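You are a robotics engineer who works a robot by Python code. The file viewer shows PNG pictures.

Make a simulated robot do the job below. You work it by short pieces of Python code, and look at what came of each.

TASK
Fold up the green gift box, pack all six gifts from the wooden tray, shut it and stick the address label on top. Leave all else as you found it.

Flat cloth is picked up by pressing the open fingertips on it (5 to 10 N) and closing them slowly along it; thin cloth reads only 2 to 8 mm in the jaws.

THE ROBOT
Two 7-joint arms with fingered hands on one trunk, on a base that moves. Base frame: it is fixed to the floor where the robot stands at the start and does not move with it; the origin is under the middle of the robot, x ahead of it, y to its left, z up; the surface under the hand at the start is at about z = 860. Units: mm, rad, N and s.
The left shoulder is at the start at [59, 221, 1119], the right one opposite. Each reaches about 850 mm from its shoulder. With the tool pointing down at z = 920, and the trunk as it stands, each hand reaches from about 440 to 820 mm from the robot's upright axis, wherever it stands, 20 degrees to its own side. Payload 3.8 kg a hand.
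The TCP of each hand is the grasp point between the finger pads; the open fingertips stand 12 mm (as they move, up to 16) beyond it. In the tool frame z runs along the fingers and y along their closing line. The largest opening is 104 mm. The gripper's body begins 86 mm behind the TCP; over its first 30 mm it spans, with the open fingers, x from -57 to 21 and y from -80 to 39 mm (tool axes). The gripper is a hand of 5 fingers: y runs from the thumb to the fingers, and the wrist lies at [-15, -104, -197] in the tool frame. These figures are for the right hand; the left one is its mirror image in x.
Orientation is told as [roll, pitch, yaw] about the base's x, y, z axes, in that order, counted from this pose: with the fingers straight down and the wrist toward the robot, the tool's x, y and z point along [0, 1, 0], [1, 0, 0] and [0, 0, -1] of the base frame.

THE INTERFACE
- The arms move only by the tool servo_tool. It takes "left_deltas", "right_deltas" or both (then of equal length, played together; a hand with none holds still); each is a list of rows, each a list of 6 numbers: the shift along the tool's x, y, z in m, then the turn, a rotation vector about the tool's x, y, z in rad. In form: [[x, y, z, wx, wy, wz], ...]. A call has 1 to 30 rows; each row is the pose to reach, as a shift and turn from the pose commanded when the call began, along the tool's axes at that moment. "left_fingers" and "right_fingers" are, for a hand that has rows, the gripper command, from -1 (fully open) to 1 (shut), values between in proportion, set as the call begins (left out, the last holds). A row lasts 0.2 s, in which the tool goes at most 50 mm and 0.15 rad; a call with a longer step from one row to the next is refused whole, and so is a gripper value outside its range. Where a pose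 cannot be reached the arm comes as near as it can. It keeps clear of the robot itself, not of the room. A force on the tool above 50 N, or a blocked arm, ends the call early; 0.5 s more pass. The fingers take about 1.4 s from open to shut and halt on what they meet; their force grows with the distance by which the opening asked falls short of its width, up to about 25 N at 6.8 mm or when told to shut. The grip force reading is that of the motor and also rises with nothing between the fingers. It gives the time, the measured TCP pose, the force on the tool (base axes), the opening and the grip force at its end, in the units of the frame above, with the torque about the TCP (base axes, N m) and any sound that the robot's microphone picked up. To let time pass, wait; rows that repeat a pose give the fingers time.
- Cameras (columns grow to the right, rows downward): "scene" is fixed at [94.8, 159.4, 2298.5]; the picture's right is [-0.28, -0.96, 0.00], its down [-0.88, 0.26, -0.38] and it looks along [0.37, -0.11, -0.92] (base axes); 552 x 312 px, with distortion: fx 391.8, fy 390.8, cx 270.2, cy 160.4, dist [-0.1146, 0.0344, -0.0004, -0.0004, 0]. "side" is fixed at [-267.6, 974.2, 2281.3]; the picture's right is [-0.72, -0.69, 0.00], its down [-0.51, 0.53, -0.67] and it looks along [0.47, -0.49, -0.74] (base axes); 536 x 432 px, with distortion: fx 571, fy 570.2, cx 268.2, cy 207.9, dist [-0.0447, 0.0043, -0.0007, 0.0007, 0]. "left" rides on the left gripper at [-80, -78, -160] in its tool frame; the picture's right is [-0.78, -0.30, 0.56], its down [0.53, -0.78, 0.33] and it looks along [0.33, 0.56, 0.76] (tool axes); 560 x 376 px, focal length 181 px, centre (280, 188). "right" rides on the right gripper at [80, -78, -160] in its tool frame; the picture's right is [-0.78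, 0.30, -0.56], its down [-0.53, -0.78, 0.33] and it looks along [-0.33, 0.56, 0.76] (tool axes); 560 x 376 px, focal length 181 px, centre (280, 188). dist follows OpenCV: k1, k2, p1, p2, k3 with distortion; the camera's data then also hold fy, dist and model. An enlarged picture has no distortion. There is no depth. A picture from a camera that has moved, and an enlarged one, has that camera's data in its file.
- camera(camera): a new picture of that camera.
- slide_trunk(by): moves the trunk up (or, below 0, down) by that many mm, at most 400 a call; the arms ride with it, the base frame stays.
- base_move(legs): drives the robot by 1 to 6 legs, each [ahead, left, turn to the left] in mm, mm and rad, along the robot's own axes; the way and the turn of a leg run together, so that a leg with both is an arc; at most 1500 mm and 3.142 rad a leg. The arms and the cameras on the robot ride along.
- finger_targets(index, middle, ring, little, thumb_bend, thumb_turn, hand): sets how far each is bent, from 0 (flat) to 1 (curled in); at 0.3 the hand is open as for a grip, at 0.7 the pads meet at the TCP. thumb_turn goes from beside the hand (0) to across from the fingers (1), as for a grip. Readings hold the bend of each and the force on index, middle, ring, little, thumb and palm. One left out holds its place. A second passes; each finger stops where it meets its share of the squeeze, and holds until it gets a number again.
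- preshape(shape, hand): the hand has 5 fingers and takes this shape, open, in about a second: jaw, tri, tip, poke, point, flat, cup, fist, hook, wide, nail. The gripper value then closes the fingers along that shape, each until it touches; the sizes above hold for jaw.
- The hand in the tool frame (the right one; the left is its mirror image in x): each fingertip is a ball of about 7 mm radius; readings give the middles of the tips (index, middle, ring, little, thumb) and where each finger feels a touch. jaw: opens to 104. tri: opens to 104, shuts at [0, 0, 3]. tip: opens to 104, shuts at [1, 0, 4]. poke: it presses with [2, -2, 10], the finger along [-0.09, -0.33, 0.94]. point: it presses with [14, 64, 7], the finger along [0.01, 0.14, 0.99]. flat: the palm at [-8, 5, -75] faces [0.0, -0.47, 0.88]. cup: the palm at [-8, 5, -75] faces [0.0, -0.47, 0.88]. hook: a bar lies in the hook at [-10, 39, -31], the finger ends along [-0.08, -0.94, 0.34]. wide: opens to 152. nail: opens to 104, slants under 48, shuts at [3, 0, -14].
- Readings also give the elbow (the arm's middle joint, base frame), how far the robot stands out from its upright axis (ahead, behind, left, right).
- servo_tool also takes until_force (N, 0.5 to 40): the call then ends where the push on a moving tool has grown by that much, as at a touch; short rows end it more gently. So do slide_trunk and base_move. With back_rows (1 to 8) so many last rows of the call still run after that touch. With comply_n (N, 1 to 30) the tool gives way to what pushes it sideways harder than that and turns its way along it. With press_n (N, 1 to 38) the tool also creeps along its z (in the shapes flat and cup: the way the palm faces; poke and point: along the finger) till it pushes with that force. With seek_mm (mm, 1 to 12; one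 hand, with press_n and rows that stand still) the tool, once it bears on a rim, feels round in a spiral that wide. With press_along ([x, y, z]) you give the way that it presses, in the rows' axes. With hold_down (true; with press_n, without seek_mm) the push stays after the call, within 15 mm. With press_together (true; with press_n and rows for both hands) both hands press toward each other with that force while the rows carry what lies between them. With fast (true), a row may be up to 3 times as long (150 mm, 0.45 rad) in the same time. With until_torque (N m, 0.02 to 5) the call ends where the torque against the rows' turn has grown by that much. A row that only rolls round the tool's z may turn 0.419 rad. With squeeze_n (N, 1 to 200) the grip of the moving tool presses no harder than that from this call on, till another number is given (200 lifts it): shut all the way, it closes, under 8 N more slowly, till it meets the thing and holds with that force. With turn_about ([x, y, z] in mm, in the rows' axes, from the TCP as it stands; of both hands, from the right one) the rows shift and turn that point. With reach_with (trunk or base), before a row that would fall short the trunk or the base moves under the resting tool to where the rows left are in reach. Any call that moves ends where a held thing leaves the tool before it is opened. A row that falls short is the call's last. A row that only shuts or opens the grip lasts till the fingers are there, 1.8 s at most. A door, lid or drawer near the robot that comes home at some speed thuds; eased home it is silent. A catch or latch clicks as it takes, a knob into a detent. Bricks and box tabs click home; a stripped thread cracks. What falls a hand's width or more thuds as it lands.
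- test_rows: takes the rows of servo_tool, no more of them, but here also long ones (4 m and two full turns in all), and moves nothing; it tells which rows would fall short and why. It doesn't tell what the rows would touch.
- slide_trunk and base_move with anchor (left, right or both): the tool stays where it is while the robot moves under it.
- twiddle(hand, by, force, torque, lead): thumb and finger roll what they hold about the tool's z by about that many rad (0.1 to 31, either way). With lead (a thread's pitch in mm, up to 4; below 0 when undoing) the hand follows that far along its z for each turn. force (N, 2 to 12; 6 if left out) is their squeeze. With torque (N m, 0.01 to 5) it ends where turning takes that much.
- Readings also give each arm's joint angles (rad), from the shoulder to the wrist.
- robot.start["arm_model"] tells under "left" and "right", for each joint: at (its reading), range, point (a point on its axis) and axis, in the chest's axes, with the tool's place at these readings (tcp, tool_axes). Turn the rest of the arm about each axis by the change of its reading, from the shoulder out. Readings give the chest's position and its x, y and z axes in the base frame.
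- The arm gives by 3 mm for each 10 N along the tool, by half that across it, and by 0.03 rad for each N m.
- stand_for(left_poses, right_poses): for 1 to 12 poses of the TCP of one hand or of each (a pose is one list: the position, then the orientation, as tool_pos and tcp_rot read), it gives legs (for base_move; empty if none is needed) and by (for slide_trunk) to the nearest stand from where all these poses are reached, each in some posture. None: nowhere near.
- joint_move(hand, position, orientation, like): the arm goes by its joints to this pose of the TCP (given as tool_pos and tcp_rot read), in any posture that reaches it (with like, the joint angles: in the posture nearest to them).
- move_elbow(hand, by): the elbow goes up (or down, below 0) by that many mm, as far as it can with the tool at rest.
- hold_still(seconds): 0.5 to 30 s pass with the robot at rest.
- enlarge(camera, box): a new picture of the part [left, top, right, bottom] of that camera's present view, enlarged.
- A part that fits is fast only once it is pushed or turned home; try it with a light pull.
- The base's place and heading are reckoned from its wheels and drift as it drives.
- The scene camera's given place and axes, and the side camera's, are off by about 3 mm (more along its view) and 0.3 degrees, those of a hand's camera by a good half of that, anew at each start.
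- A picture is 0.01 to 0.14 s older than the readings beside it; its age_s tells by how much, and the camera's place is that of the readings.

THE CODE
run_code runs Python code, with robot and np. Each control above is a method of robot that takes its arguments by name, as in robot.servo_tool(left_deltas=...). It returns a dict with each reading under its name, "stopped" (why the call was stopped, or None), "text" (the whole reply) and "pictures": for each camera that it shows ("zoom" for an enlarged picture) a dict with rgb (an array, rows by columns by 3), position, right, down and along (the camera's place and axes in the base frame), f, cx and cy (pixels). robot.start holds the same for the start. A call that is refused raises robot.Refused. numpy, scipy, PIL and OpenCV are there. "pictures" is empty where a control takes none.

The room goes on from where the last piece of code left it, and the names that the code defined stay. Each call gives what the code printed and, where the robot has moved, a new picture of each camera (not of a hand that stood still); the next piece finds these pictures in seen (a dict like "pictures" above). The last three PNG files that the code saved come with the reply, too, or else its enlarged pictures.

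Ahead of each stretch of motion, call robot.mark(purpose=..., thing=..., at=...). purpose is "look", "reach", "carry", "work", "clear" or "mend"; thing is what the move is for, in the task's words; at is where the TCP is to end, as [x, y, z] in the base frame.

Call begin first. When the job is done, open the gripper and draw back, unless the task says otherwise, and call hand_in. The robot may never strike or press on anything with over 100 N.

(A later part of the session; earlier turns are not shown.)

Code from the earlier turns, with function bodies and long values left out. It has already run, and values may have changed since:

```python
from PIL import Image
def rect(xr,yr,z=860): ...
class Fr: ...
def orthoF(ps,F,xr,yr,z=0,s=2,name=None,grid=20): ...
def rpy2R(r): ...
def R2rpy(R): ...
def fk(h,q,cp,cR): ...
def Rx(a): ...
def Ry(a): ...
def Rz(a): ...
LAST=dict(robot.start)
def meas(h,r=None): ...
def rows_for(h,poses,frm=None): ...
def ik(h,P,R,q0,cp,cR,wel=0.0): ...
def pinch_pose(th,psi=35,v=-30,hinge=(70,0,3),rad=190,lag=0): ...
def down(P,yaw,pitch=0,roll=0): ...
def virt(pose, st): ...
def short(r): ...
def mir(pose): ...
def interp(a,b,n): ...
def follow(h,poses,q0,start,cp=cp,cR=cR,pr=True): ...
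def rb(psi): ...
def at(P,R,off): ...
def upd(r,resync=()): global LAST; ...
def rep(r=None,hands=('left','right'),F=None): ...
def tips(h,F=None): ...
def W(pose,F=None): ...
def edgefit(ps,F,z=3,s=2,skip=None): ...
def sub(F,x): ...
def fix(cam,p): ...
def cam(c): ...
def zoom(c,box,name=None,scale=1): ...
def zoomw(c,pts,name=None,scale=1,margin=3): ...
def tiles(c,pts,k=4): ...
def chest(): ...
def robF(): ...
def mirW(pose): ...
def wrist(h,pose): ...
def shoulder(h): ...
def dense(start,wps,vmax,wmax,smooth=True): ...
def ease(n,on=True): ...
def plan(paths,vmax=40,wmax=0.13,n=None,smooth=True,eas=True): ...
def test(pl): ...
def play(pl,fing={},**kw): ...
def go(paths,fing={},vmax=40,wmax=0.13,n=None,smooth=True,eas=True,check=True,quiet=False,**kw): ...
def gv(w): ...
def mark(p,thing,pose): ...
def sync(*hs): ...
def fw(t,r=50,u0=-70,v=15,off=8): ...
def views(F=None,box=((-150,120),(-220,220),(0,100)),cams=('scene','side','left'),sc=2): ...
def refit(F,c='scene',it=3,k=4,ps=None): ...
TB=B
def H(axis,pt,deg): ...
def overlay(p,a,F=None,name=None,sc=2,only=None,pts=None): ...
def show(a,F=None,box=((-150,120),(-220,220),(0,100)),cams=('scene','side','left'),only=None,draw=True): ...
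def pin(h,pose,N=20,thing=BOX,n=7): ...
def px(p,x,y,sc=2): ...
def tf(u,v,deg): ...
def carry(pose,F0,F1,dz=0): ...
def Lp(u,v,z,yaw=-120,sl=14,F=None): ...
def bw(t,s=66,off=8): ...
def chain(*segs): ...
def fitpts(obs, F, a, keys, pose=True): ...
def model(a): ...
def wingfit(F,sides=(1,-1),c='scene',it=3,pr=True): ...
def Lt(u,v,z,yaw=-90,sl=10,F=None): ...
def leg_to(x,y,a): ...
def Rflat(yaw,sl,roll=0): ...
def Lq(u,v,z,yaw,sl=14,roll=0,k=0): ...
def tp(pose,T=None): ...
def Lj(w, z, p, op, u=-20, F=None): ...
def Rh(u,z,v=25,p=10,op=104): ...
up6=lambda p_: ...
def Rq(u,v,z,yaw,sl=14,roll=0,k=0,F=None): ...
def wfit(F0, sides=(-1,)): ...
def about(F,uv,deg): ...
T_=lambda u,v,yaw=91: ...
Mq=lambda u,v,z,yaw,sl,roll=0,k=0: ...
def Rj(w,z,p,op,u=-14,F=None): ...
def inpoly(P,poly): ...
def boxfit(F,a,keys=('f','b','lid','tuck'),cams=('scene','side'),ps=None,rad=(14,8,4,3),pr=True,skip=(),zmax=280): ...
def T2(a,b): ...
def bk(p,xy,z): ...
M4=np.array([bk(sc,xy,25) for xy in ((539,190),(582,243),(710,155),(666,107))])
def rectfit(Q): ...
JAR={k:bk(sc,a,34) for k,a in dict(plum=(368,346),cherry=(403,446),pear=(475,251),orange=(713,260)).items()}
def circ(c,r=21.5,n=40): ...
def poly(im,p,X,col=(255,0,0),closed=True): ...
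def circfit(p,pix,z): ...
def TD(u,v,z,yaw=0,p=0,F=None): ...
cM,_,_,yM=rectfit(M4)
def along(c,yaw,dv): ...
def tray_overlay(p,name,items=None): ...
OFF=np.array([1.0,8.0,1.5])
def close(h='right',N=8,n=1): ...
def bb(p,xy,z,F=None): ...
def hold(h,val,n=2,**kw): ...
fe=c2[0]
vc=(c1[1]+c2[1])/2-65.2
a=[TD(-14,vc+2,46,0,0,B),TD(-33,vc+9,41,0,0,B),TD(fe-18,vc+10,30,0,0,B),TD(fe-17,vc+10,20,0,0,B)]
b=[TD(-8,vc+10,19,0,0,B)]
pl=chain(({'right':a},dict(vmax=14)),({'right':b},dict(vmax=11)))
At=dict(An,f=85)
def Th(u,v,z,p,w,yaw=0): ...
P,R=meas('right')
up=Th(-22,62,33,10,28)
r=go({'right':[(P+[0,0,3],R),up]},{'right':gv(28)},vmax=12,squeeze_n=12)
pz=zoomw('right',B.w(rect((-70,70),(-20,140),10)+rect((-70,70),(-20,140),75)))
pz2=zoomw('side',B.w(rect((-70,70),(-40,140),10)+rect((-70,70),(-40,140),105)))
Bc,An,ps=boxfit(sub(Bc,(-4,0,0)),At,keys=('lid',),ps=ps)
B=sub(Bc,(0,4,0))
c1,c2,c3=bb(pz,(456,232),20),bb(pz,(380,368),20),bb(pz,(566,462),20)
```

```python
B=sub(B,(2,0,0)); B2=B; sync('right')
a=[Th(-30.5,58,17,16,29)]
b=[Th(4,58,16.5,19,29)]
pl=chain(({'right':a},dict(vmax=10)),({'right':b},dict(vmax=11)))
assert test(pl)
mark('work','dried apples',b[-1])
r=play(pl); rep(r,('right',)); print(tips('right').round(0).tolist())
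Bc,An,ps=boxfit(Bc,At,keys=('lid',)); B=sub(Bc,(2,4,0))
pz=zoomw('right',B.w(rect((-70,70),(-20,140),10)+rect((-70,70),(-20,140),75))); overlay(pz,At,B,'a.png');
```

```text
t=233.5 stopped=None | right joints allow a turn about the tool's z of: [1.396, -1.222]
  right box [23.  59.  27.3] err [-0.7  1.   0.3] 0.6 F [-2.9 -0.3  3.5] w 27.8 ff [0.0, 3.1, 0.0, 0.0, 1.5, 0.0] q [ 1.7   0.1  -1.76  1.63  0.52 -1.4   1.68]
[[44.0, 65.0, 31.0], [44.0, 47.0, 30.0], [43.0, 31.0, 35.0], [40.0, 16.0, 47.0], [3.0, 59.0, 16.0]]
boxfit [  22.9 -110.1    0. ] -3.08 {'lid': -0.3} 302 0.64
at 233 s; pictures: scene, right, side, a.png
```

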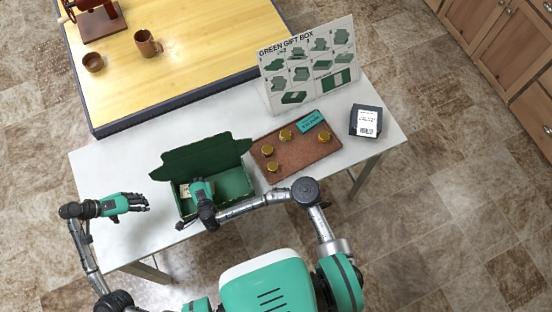

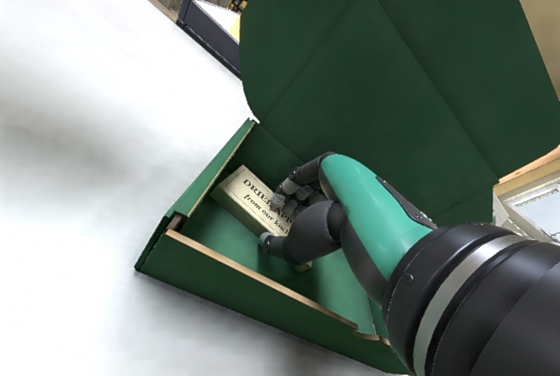

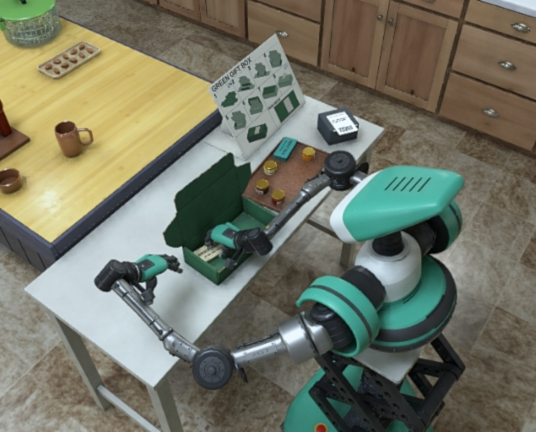

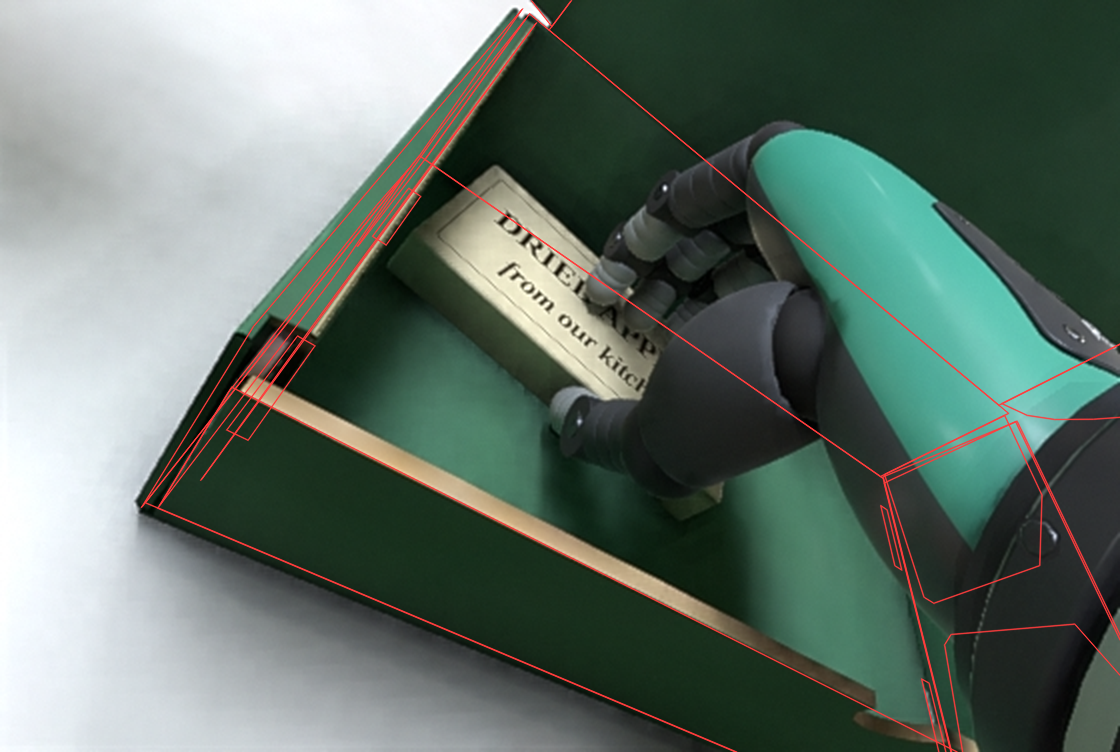

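```python
print(LAST['right_touch'],tips('right').round(0).tolist())
P,R=meas('right'); print([B.l(P+R@np.array(t)).round(0) for t in LAST['right_touch'] if t])
vol=B.w(rect((-70,70),(-40,140),5)+rect((-70,70),(-40,140),80))
pz2=zoomw('side',vol,'a.png',2); pz3=zoomw('left',vol,'b.png',2); pz4=zoomw('scene',vol,'c.png',2)
print([bb(pz,xy,20) for xy in ((497,165),(418,232),(722,485))],[bb(pz,xy,3.5) for xy in ((388,268),(683,520))])
```

```text
[None, [-8.7, 18.8, 11.8], None, None, [-1.4, -16.9, 6.3]] [[30.0, 65.0, 31.0], [31.0, 47.0, 30.0], [31.0, 32.0, 35.0], [29.0, 16.0, 47.0], [-10.0, 57.0, 16.0]]
[array([32., 50., 23.]), array([-4., 56., 16.])]
[array([ 70.5, 115.8,  20. ]), array([ 17.1, 126.5,  20. ]), array([-5.3, -2.5, 20. ])] [array([ 13.4, 127.1,   3.5]), array([-13.2,  -0.2,   3.5])]
at 233 s; pictures: a.png, b.png, c.png
```

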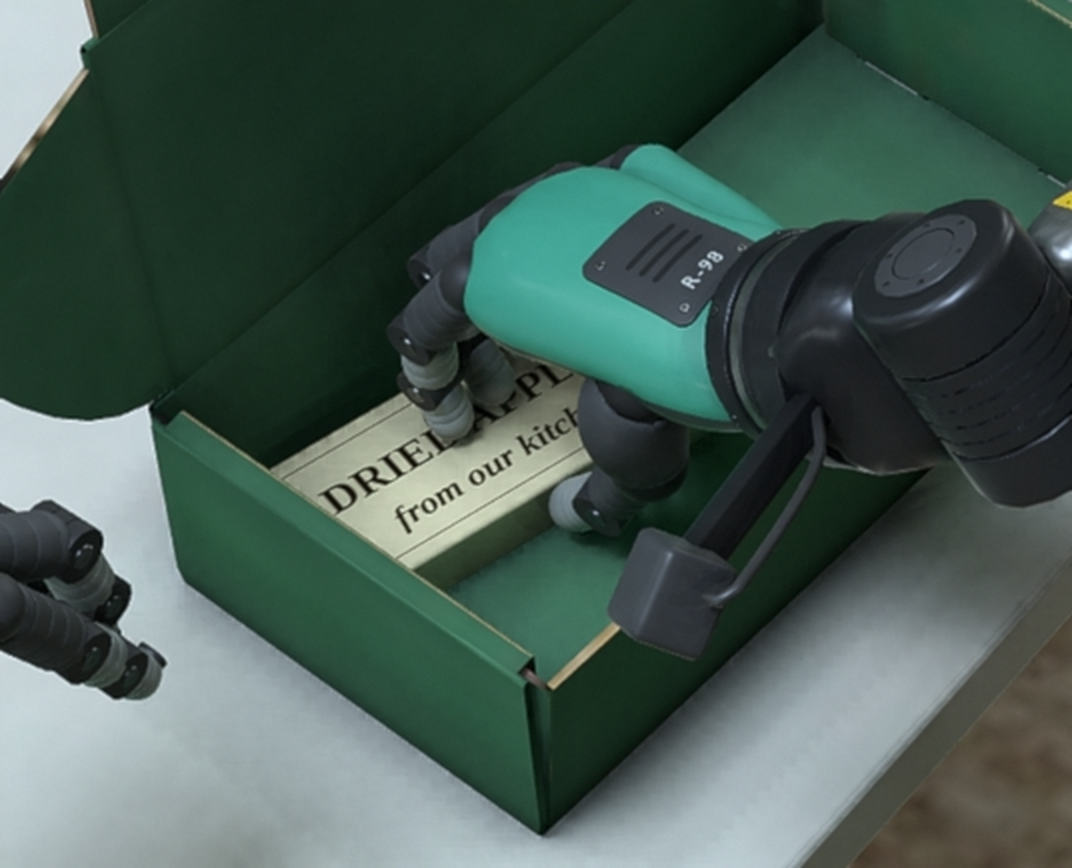

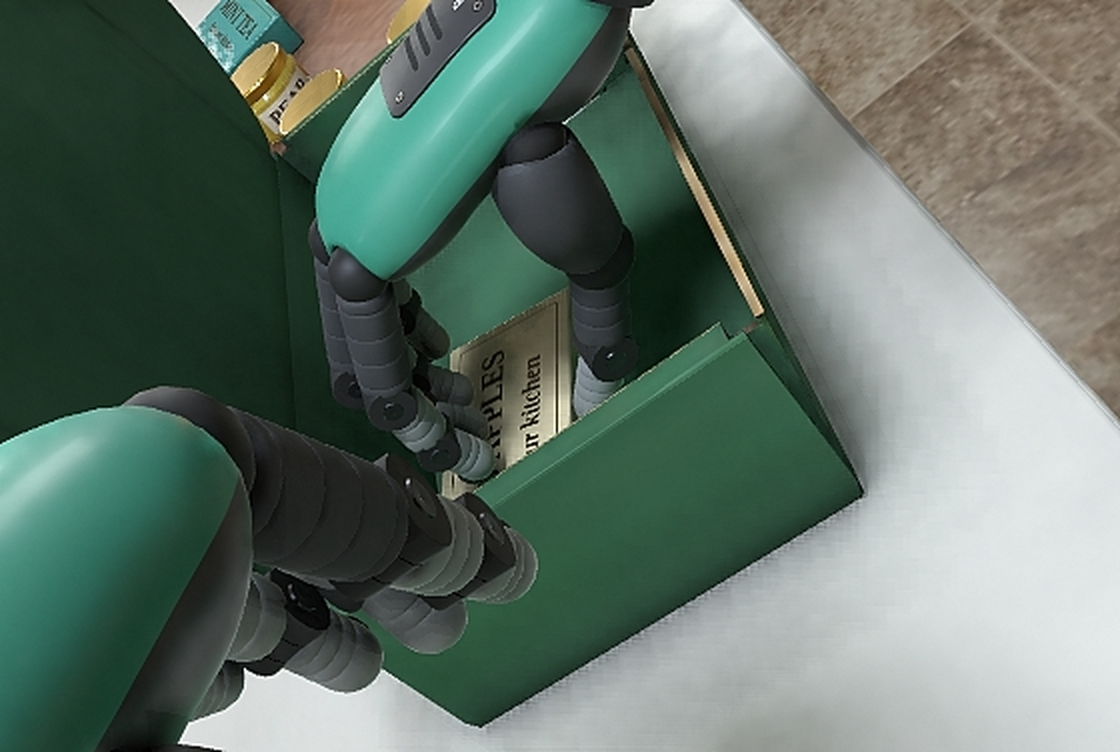

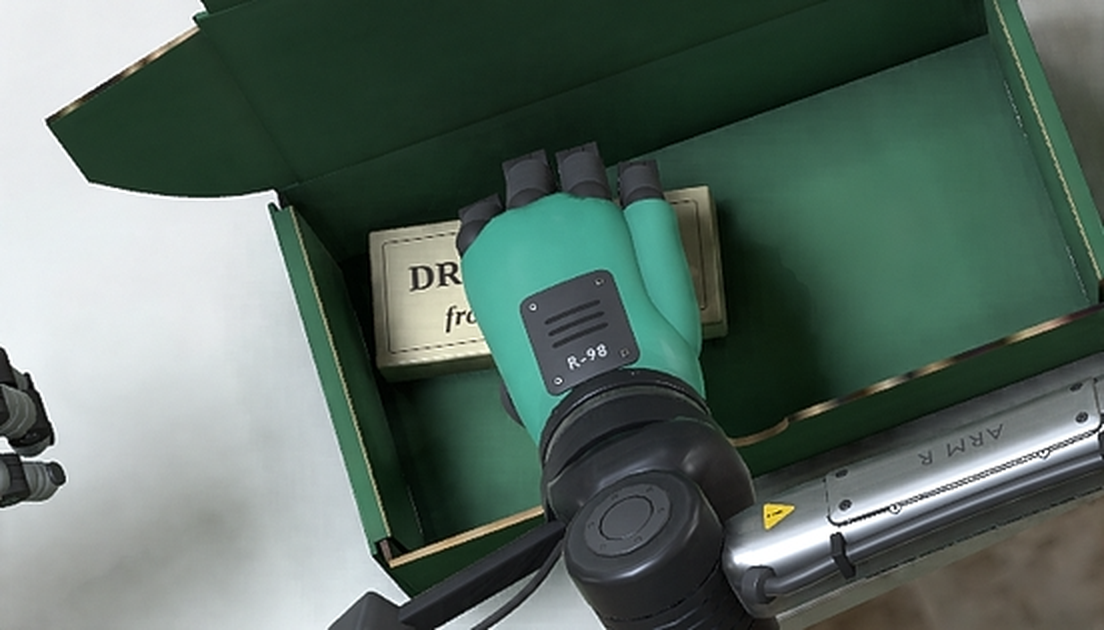

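```python
ps=show(At,Bc,box=((-130,120),(-200,200),(0,220)),cams=('scene','side','right'),draw=False)
print(tips('right',B).round(1)); print(B.l(meas('right')[0]).round(1))
```

```text
[[ 30.2  65.   30.6]
 [ 31.5  47.1  30.4]
 [ 30.6  31.6  34.6]
 [ 28.6  15.9  47.1]
 [-10.2  57.4  16.2]]
[ 9.8 58.3 27.3]
at 233 s; pictures: a.png, b.png, c.png
```

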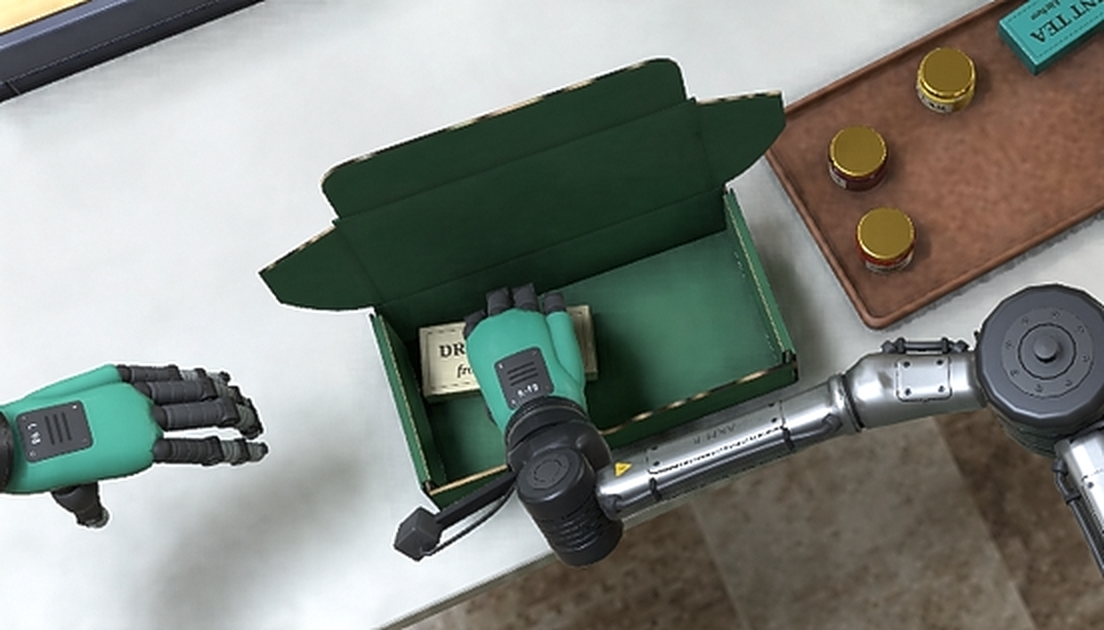

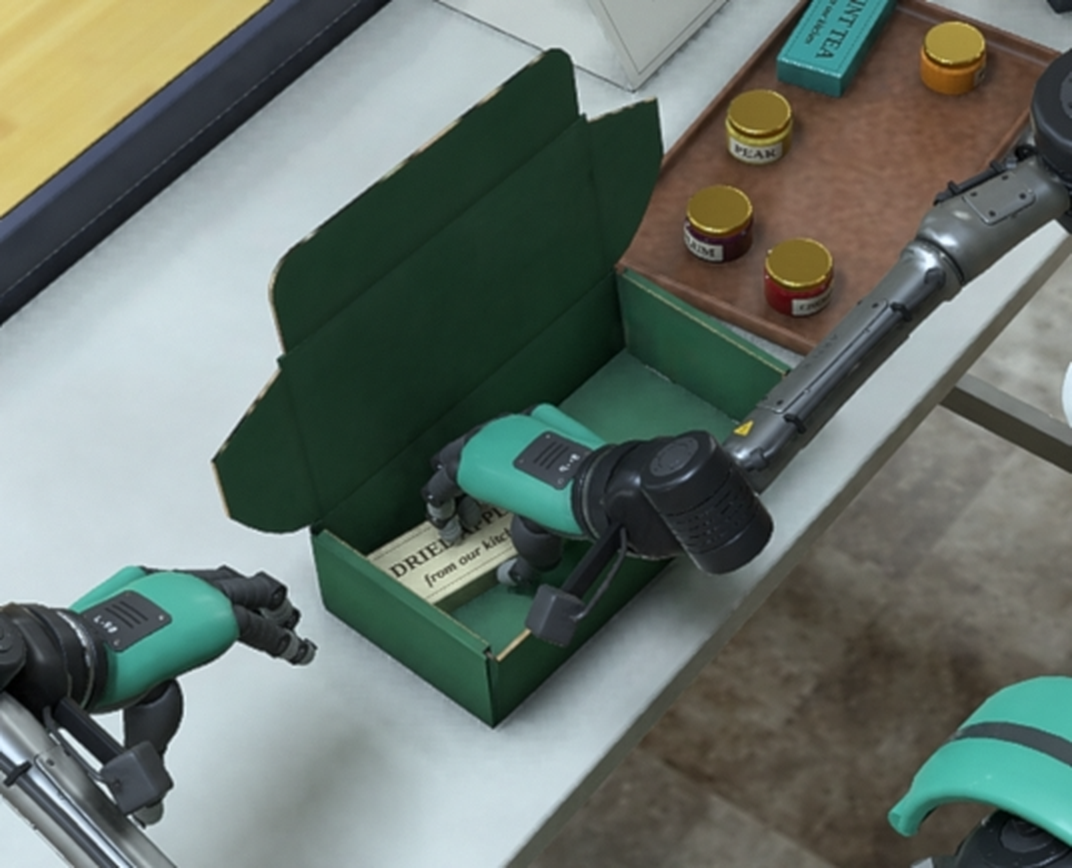

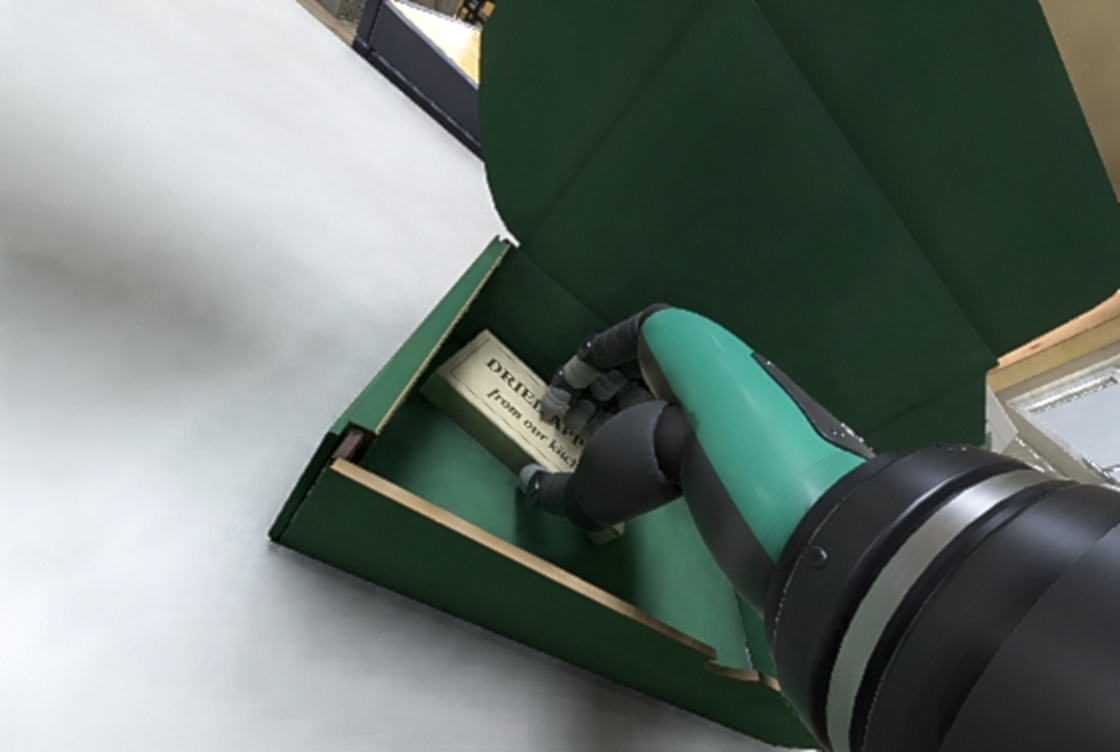

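```python
path=[Th(-14,53,19.5,20,28),Th(-20,20,19.5,20,28),Th(-18,13,19.3,20,28),Th(-8,12,19,20,28),Th(5,12,19,20,28)]
mark('work','dried apples carton',path[-1])
r=go({'right':path},vmax=12,until_force=6)
print(tips('right',B).round(1).tolist())
ps=show(At,Bc,box=((-130,120),(-200,200),(0,120)),cams=('scene','side','right'),draw=False)
```

```text
t=236.8 stopped=None | right joints allow a turn about the tool's z of: [1.92, -1.222]
  right box [23.6 12.9 27.5] err [-0.4  0.9 -2.1] 0.3 F [1.  0.6 0.7] w 29.4 ff [0.0, 0.0, 0.1, 0.1, 0.3, 0.0] q [ 1.71  0.22 -1.77  1.72  0.49 -1.39  1.69]
[[44.2, 18.8, 31.1], [44.0, 2.1, 32.2], [44.0, -13.8, 34.9], [42.2, -30.1, 46.6], [5.0, 12.6, 17.5]]
at 237 s; pictures: scene, right, side, a.png, b.png, c.png
```

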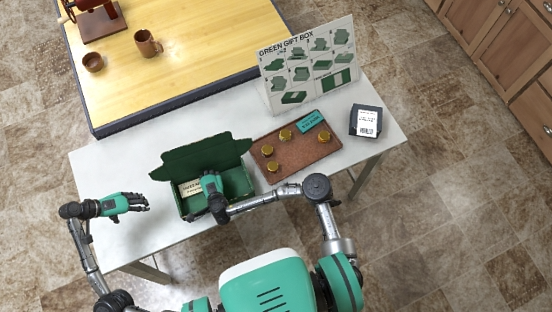

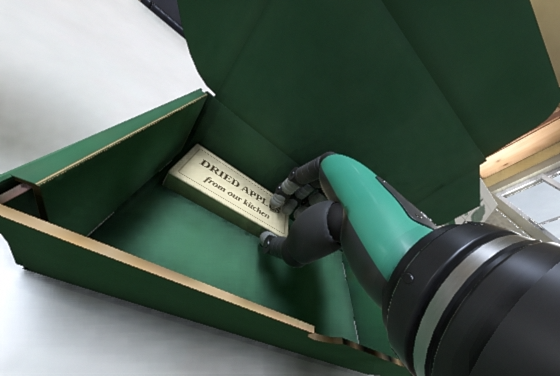

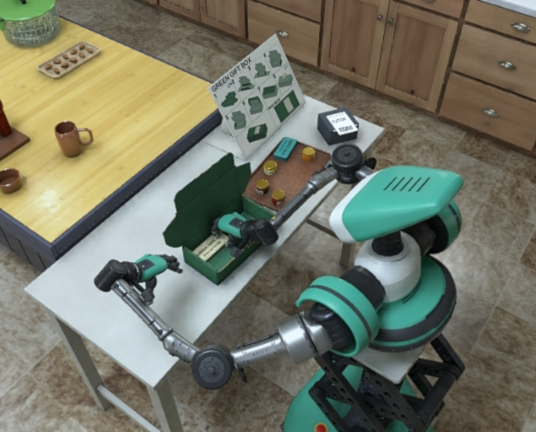

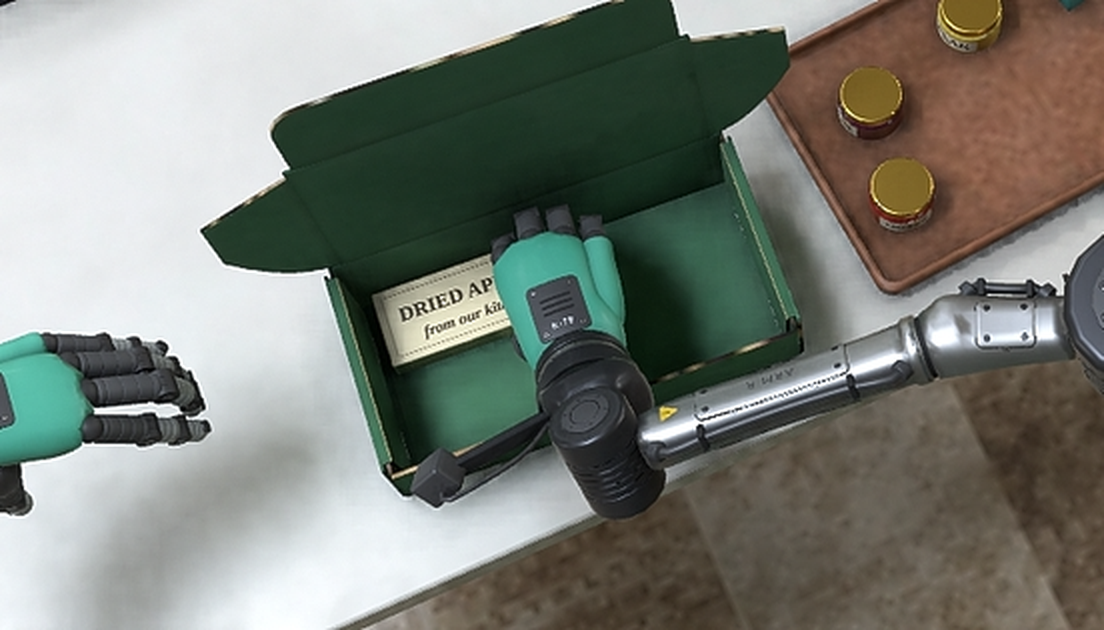

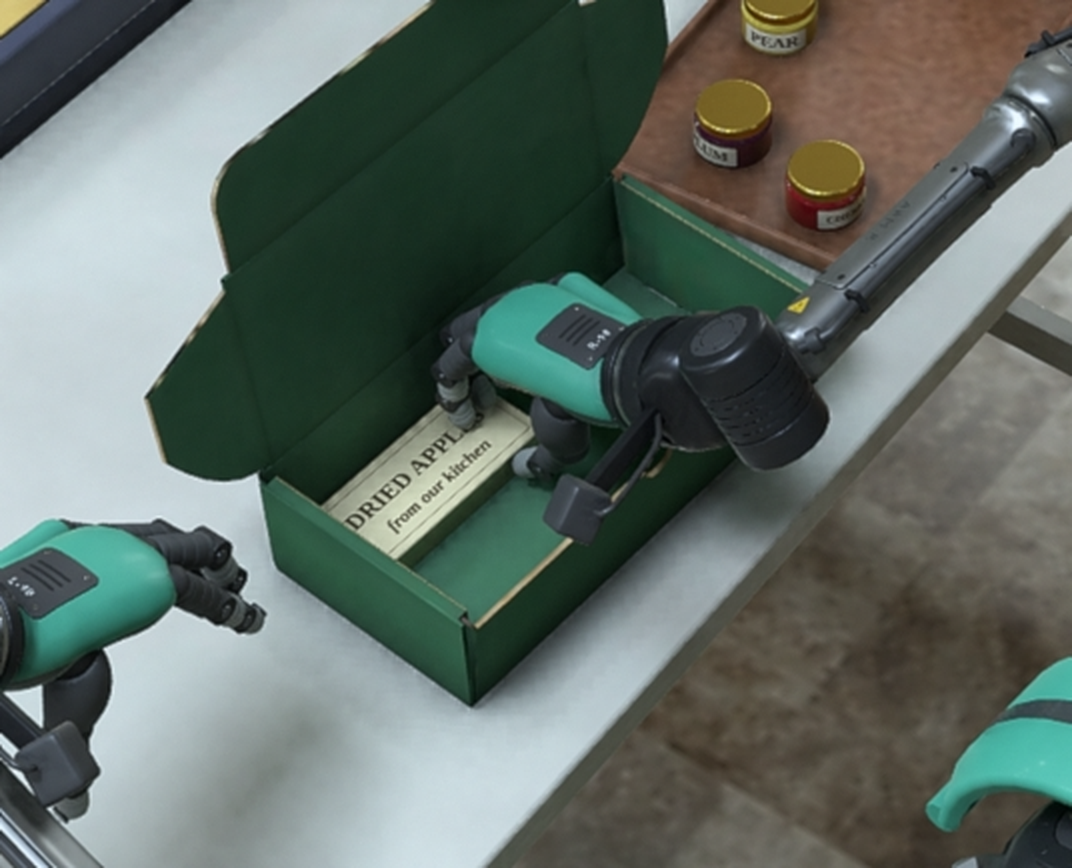

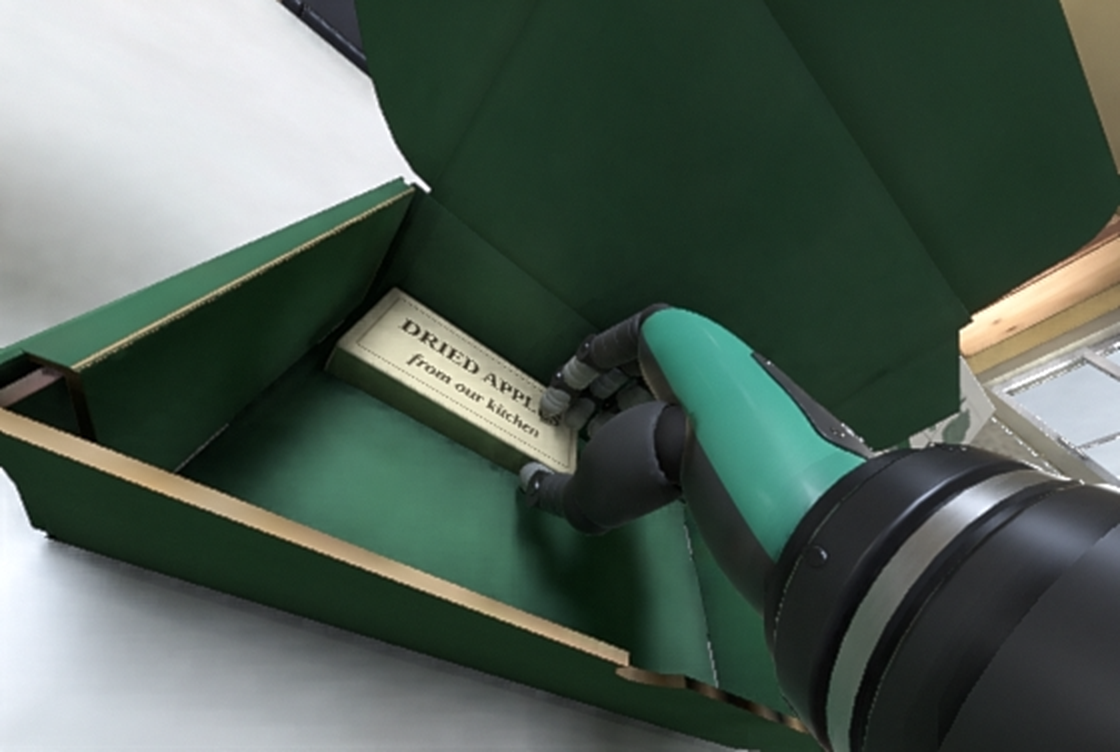

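```python
Bc2,At2,_=boxfit(Bc,At,keys=('lid',))
print('scene', [bb(ps['scene'],xy,23,Bc2) for xy in [(372,294),(393,367)]])
print('side', [bb(ps['side'],xy,23,Bc2) for xy in [(396,559),(536,431),(498,397)]])
B2=sub(Bc2,(2,4,0))
print('right', [bb(ps['right'],xy,23,B2) for xy in [(395,287),(337,344),(574,474)]])
pts=TB.w(rect((-50,230),(-680,-300),20))
p1=tray_overlay(zoomw('scene',pts),'a.png'); p2=tray_overlay(zoomw('side',pts),'b.png')
print(cM,yM,M4,JAR,OFF)
```

```text
boxfit [  23. -110.    0.] -3.18 {'lid': -0.4} 328 0.68
scene [array([ 68.8, 120.7,  23. ]), array([ 13.4, 121.6,  23. ])]
side [array([ 13.7, 106.5,  23. ]), array([14.8, -3.5, 23. ]), array([46.7, -8.1, 23. ])]
right [array([ 67.8, 122.6,  23. ]), array([ 12.3, 121.9,  23. ]), array([17.2, -7.6, 23. ])]
[ 141.4 -576.6   25. ] 12.3 [[ 153.56855742 -518.32788722   25.        ]
 [ 105.89764891 -527.33275102   25.        ]
 [ 130.42106382 -635.63955899   25.        ]
 [ 175.89156305 -625.16965309   25.        ]] {'plum': array([  91.59001286, -364.9368888 ,   34.        ]), 'cherry': array([  18.43726906, -356.94702688,   34.        ]), 'pear': array([ 125.67552462, -457.50739228,   34.        ]), 'orange': array([  55.51092117, -598.23310116,   34.        ])} [1.  8.  1.5]
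at 237 s; pictures: a.png, b.png
```

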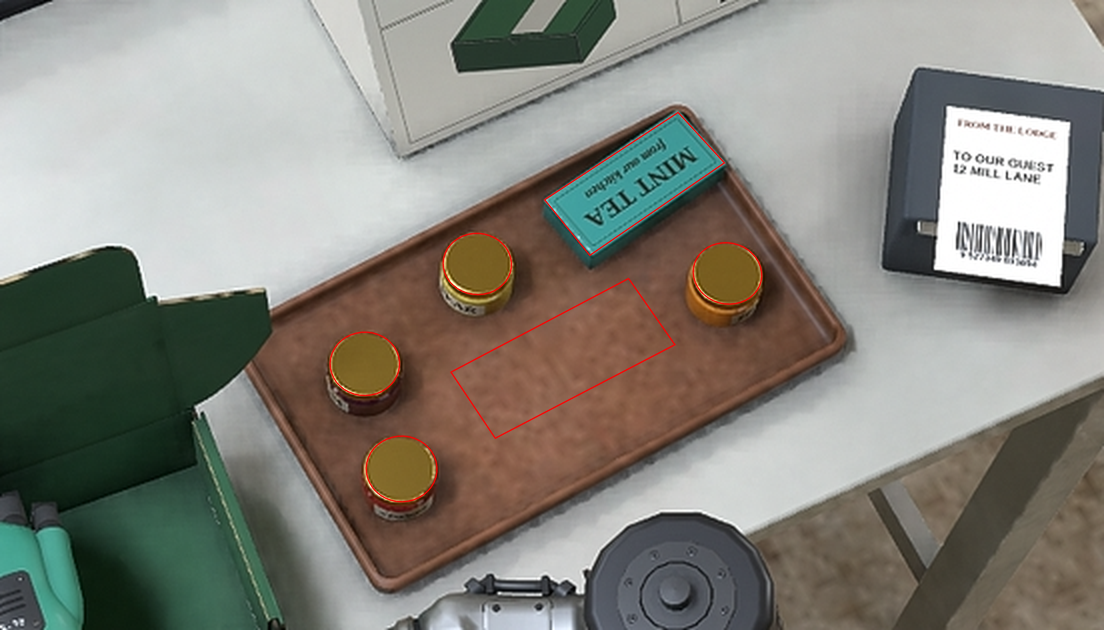

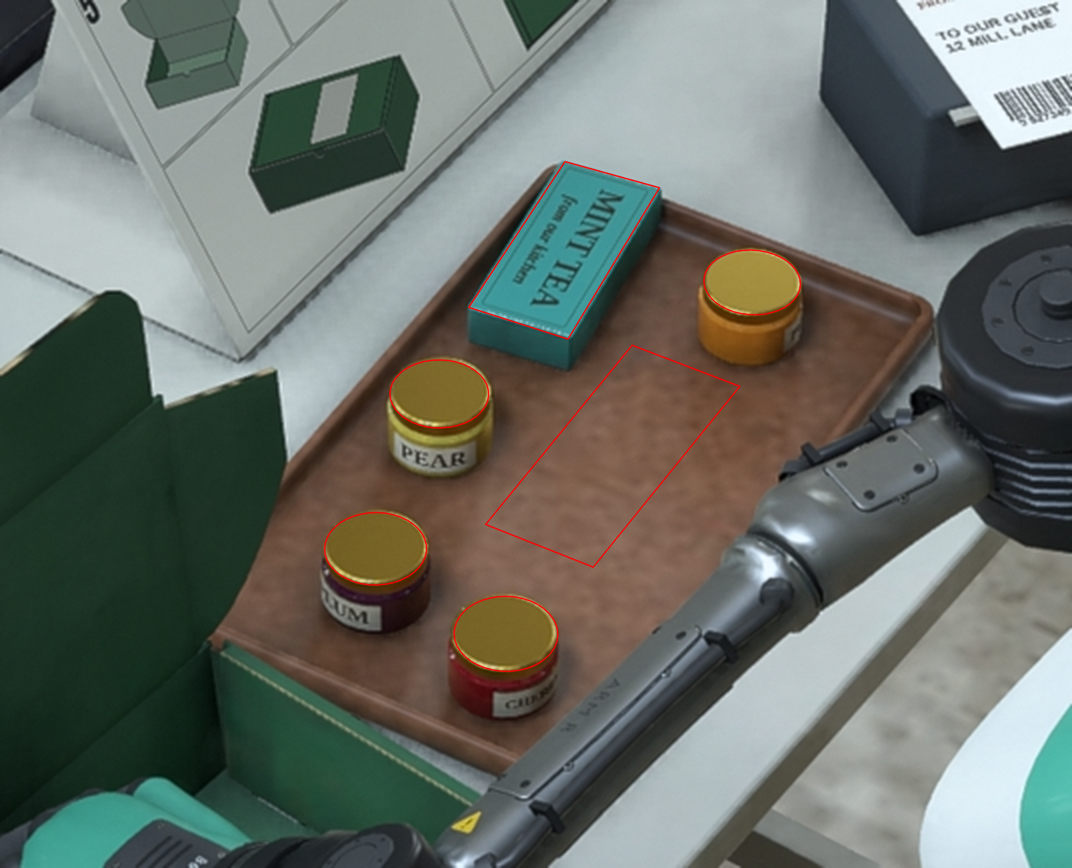

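```python
Bc=Bc2; B=sub(Bc,(2,4,0))
gM=along(cM,yM,8)+OFF[:2]
pre=TD(gM[0]-6,gM[1],62,yM,5)
path=[TD(6,8,52,0,16,B),TD(-12,-20,105,0,10,B),TD(-16,-130,122,0,6,B),TD(-5,-270,118,3,5,B),TD(100,-520,90,10,5),pre]
mark('reach','mint tea carton',TD(gM[0],gM[1],22.5))
r=go({'right':path},{'right':gv(62)},vmax=42)
print(tips('right',TB).round(1).tolist())
pr=zoomw('right',TB.w(rect((90,200),(-650,-500),20)))
def ovl(p,name,off=OFF):
    im=np.array(Image.fromarray(p['rgb']).resize((p['rgb'].shape[1]*2,p['rgb'].shape[0]*2),Image.LANCZOS))
    for k in JAR: poly(im,p,TB.w(circ(JAR[k]+off)))
    poly(im,p,TB.w(M4+off)); Image.fromarray(im).save(name); return p
ovl(pr,'a.png')
```

```text
t=240.5 stopped=None | right joints allow a turn about the tool's z of: [2.094, -0.698]
  right box [ 132.  -446.1   62.5] err [-2.5  1.7  0.5] 0.4 F [-0.3  0.2 -0.5] w 61.0 ff [0.1, 0.0, 0.0, 0.0, 0.0, 0.0] q [ 1.66  1.   -1.47  1.15  1.63 -0.85 -0.18]
[[168.5, -544.5, 62.2], [171.4, -561.3, 62.9], [175.9, -578.2, 66.4], [179.5, -592.8, 79.0], [94.6, -567.5, 55.5]]
at 240 s; pictures: scene, right, side, a.png
```

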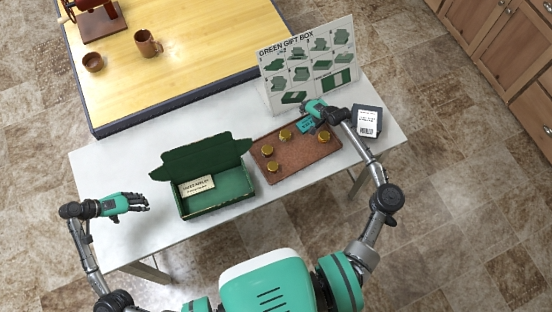

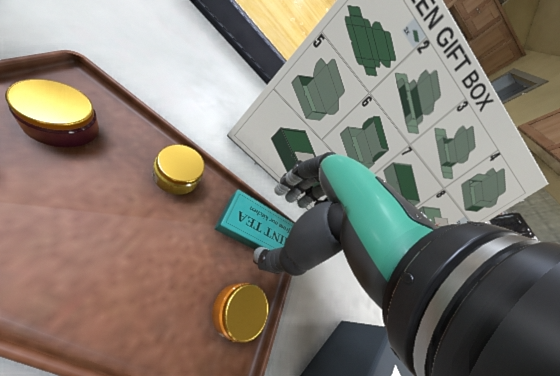

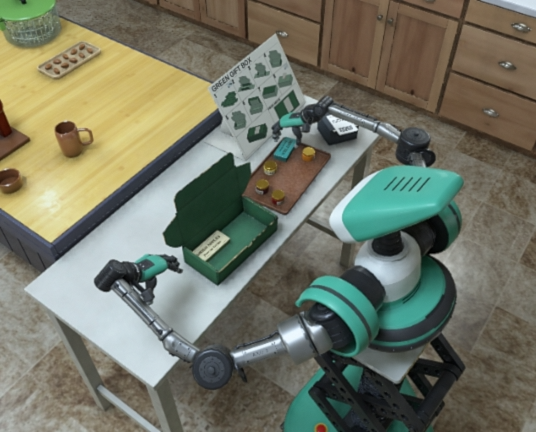

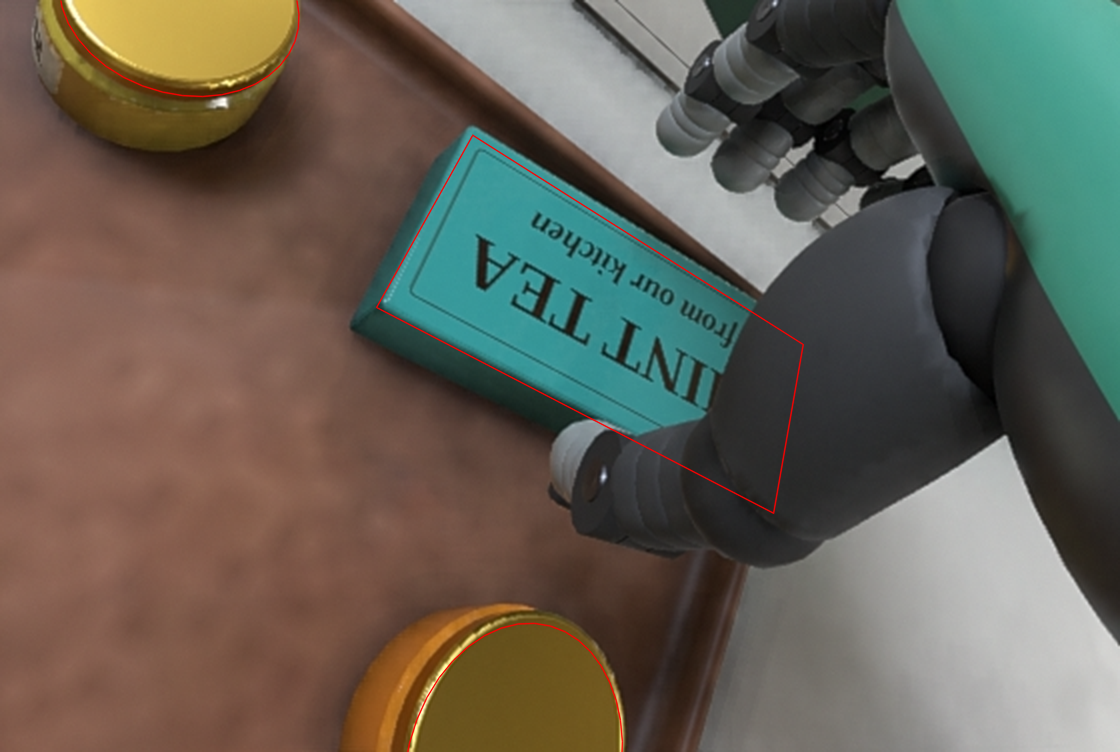

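```python
g=TD(gM[0]+2.5,gM[1]-1,22,yM,5)
r=go({'right':[TD(gM[0]+2,gM[1]-1,42,yM,5),g]},vmax=14,until_force=4)
print(tips('right',TB).round(1).tolist())
if not r['stopped']:
    close('right',8); print(tips('right',TB).round(1).tolist())
pr=ovl(zoomw('right',TB.w(rect((90,200),(-650,-500),20))),'a.png')
```

```text
t=242.6 stopped=None | right joints allow a turn about the tool's z of: [1.92, -0.524]
  right box [ 144.7 -447.2   26.9] err [1.6 1.2 4.9] 0.9 F [ 0.3 -0.3  3.7] w 61.2 ff [0.0, 3.7, 0.0, 0.0, 0.1, 0.0] q [ 1.6   0.94 -1.49  1.07  1.67 -0.77 -0.23]
[[181.1, -546.2, 26.8], [184.0, -563.1, 27.7], [188.4, -580.0, 31.3], [192.0, -594.5, 43.8], [107.2, -569.2, 19.6]]
w 51.9 gf 0.1 [0.1, 5.1, 0.0, 0.1, 0.1, 0.1] F [1.5, 0.7, 4.1] None
[[181.2, -546.8, 26.9], [182.1, -563.8, 27.1], [182.8, -580.1, 30.1], [175.1, -598.0, 41.7], [115.1, -567.2, 21.5]]
at 244 s; pictures: scene, right, side, a.png
```

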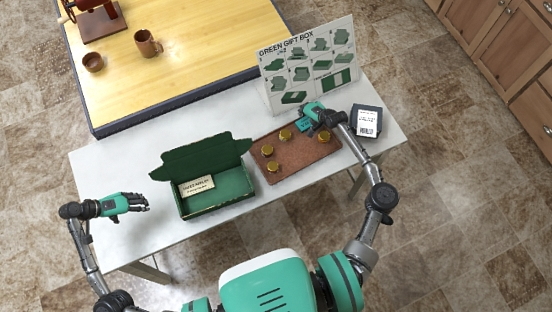

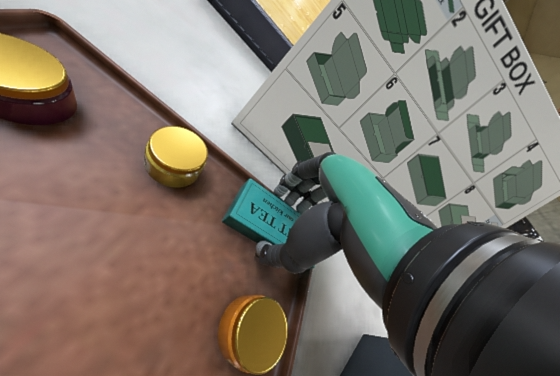

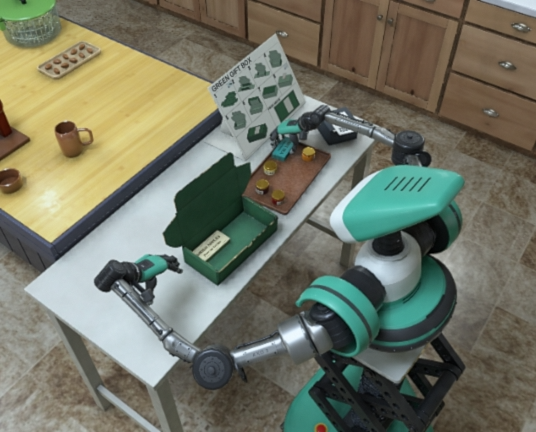

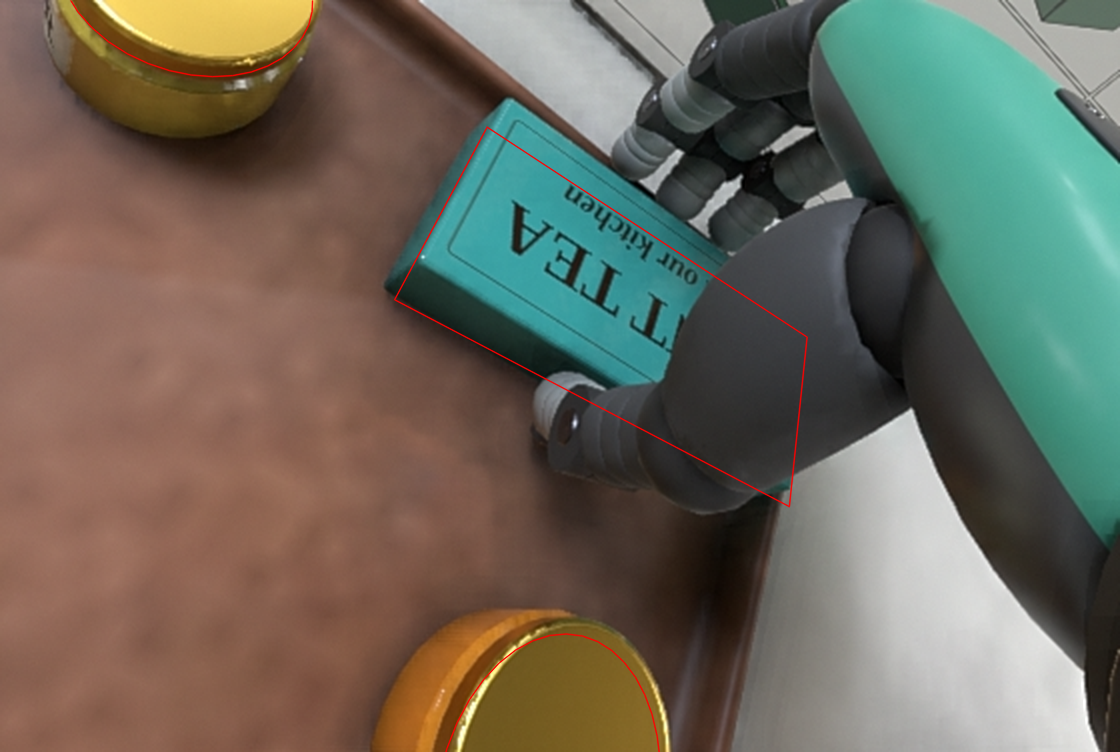

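```python
print(r['text']); print({k:v for k,v in LAST.items() if k.startswith('right')})
pts=TB.w(rect((80,220),(-660,-490),20))
p1=ovl(zoomw('scene',pts),'a.png',0); p2=ovl(zoomw('side',pts),'b.png',0)
pr=zoomw('right',TB.w(rect((115,200),(-590,-505),20)),'c.png',2)
```

```text
t: 242.6
left_tool_pos: [553.5, 527.4, 989.3]
left_tcp_rot: [-0.021, -0.163, -1.436]
left_ft_force: [-0.5, -0.2, -0.5]
left_ft_torque: [-0.01, 0.0, -0.01]
left_grip_width: 98.4
left_grip_force: 0.1
left_shape: jaw
left_bend: [0.3, 0.3, 0.3, 0.3, 0.34, 0.97]
left_finger forces: [0.0, 0.0, 0.0, 0.0, 0.2, 0.0]
left_fingertips: [[-6.0, 57.5, 2.6], [10.9, 59.2, 3.9], [27.6, 59.4, 0.1], [43.0, 56.9, -19.1], [0.0, -59.4, 2.3]]
left_joint angles: [1.178, 0.997, -0.52, 1.239, 1.913, -1.827, -1.23]
left_elbow: [246.5, 609.5, 1051.6]
right_tool_pos: [782.8, -192.8, 886.9]
right_tcp_rot: [-0.006, -0.101, 0.355]
right_ft_force: [0.3, -0.3, 3.7]
right_ft_torque: [0.03, -0.18, 0.02]
right_grip_width: 61.2
right_grip_force: 0.1
right_shape: jaw
right_bend: [0.46, 0.47, 0.46, 0.47, 0.47, 0.99]
right_finger forces: [0.0, 3.7, 0.0, 0.0, 0.1, 0.0]
right_fingertips: [[6.3, 38.3, 3.9], [-10.8, 37.6, 3.1], [-28.3, 38.6, -0.3], [-43.3, 40.2, -12.7], [-0.2, -39.1, 3.4]]
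right_touch: [-, [-8.2, 37.2, 11.1], -, -, -]
right_joint angles: [1.599, 0.944, -1.494, 1.07, 1.67, -0.766, -0.232]
right_elbow: [344.5, -285.7, 1094.9]
right joints allow a turn about the tool's z of: [1.92, -0.524]
trunk travel left (down, up): [-201.0, 255.0]
robot x, y, heading: [64.8, 136.8, 0.064]
stands out: [763.0, 373.0, 547.0, 495.0]
chest position: [82.6, 140.9, 1128.3]
chest axes: [[0.9834, 0.0661, -0.1688], [-0.0671, 0.9977, -0.0002], [0.1684, 0.0116, 0.9857]]
{'right_tool_pos': [784.3, -191.9, 887.4], 'right_tcp_rot': [-0.004, -0.105, 0.355], 'right_ft_force': [1.5, 0.7, 4.1], 'right_ft_torque': [0.04, -0.17, 0.05], 'right_grip_width': 51.9, 'right_grip_force': 0.1, 'right_shape': 'jaw', 'right_bend': [0.48, 0.5, 0.52, 0.61, 0.5, 1.0], 'right_finger forces': [0.1, 5.1, 0.0, 0.1, 0.1, 0.1], 'right_fingertips': [[5.4, 36.5, 4.3], [-11.4, 33.8, 3.9], [-27.5, 31.3, 0.7], [-43.4, 21.1, -12.0], [-0.3, -32.6, 2.5]], 'right_joint angles': [1.6, 0.944, -1.492, 1.072, 1.67, -0.763, -0.232], 'right_elbow': [344.5, -285.7, 1094.9], "right joints allow a turn about the tool's z of": [1.92, -0.524], 'right_mean force': [1.16, 0.44, 4.62], 'right_touch': [None, [-8.0, 31.8, 11.9], None, None, None], 'right_still pressing with': 19}
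at 244 s; pictures: a.png, b.png, c.png
```

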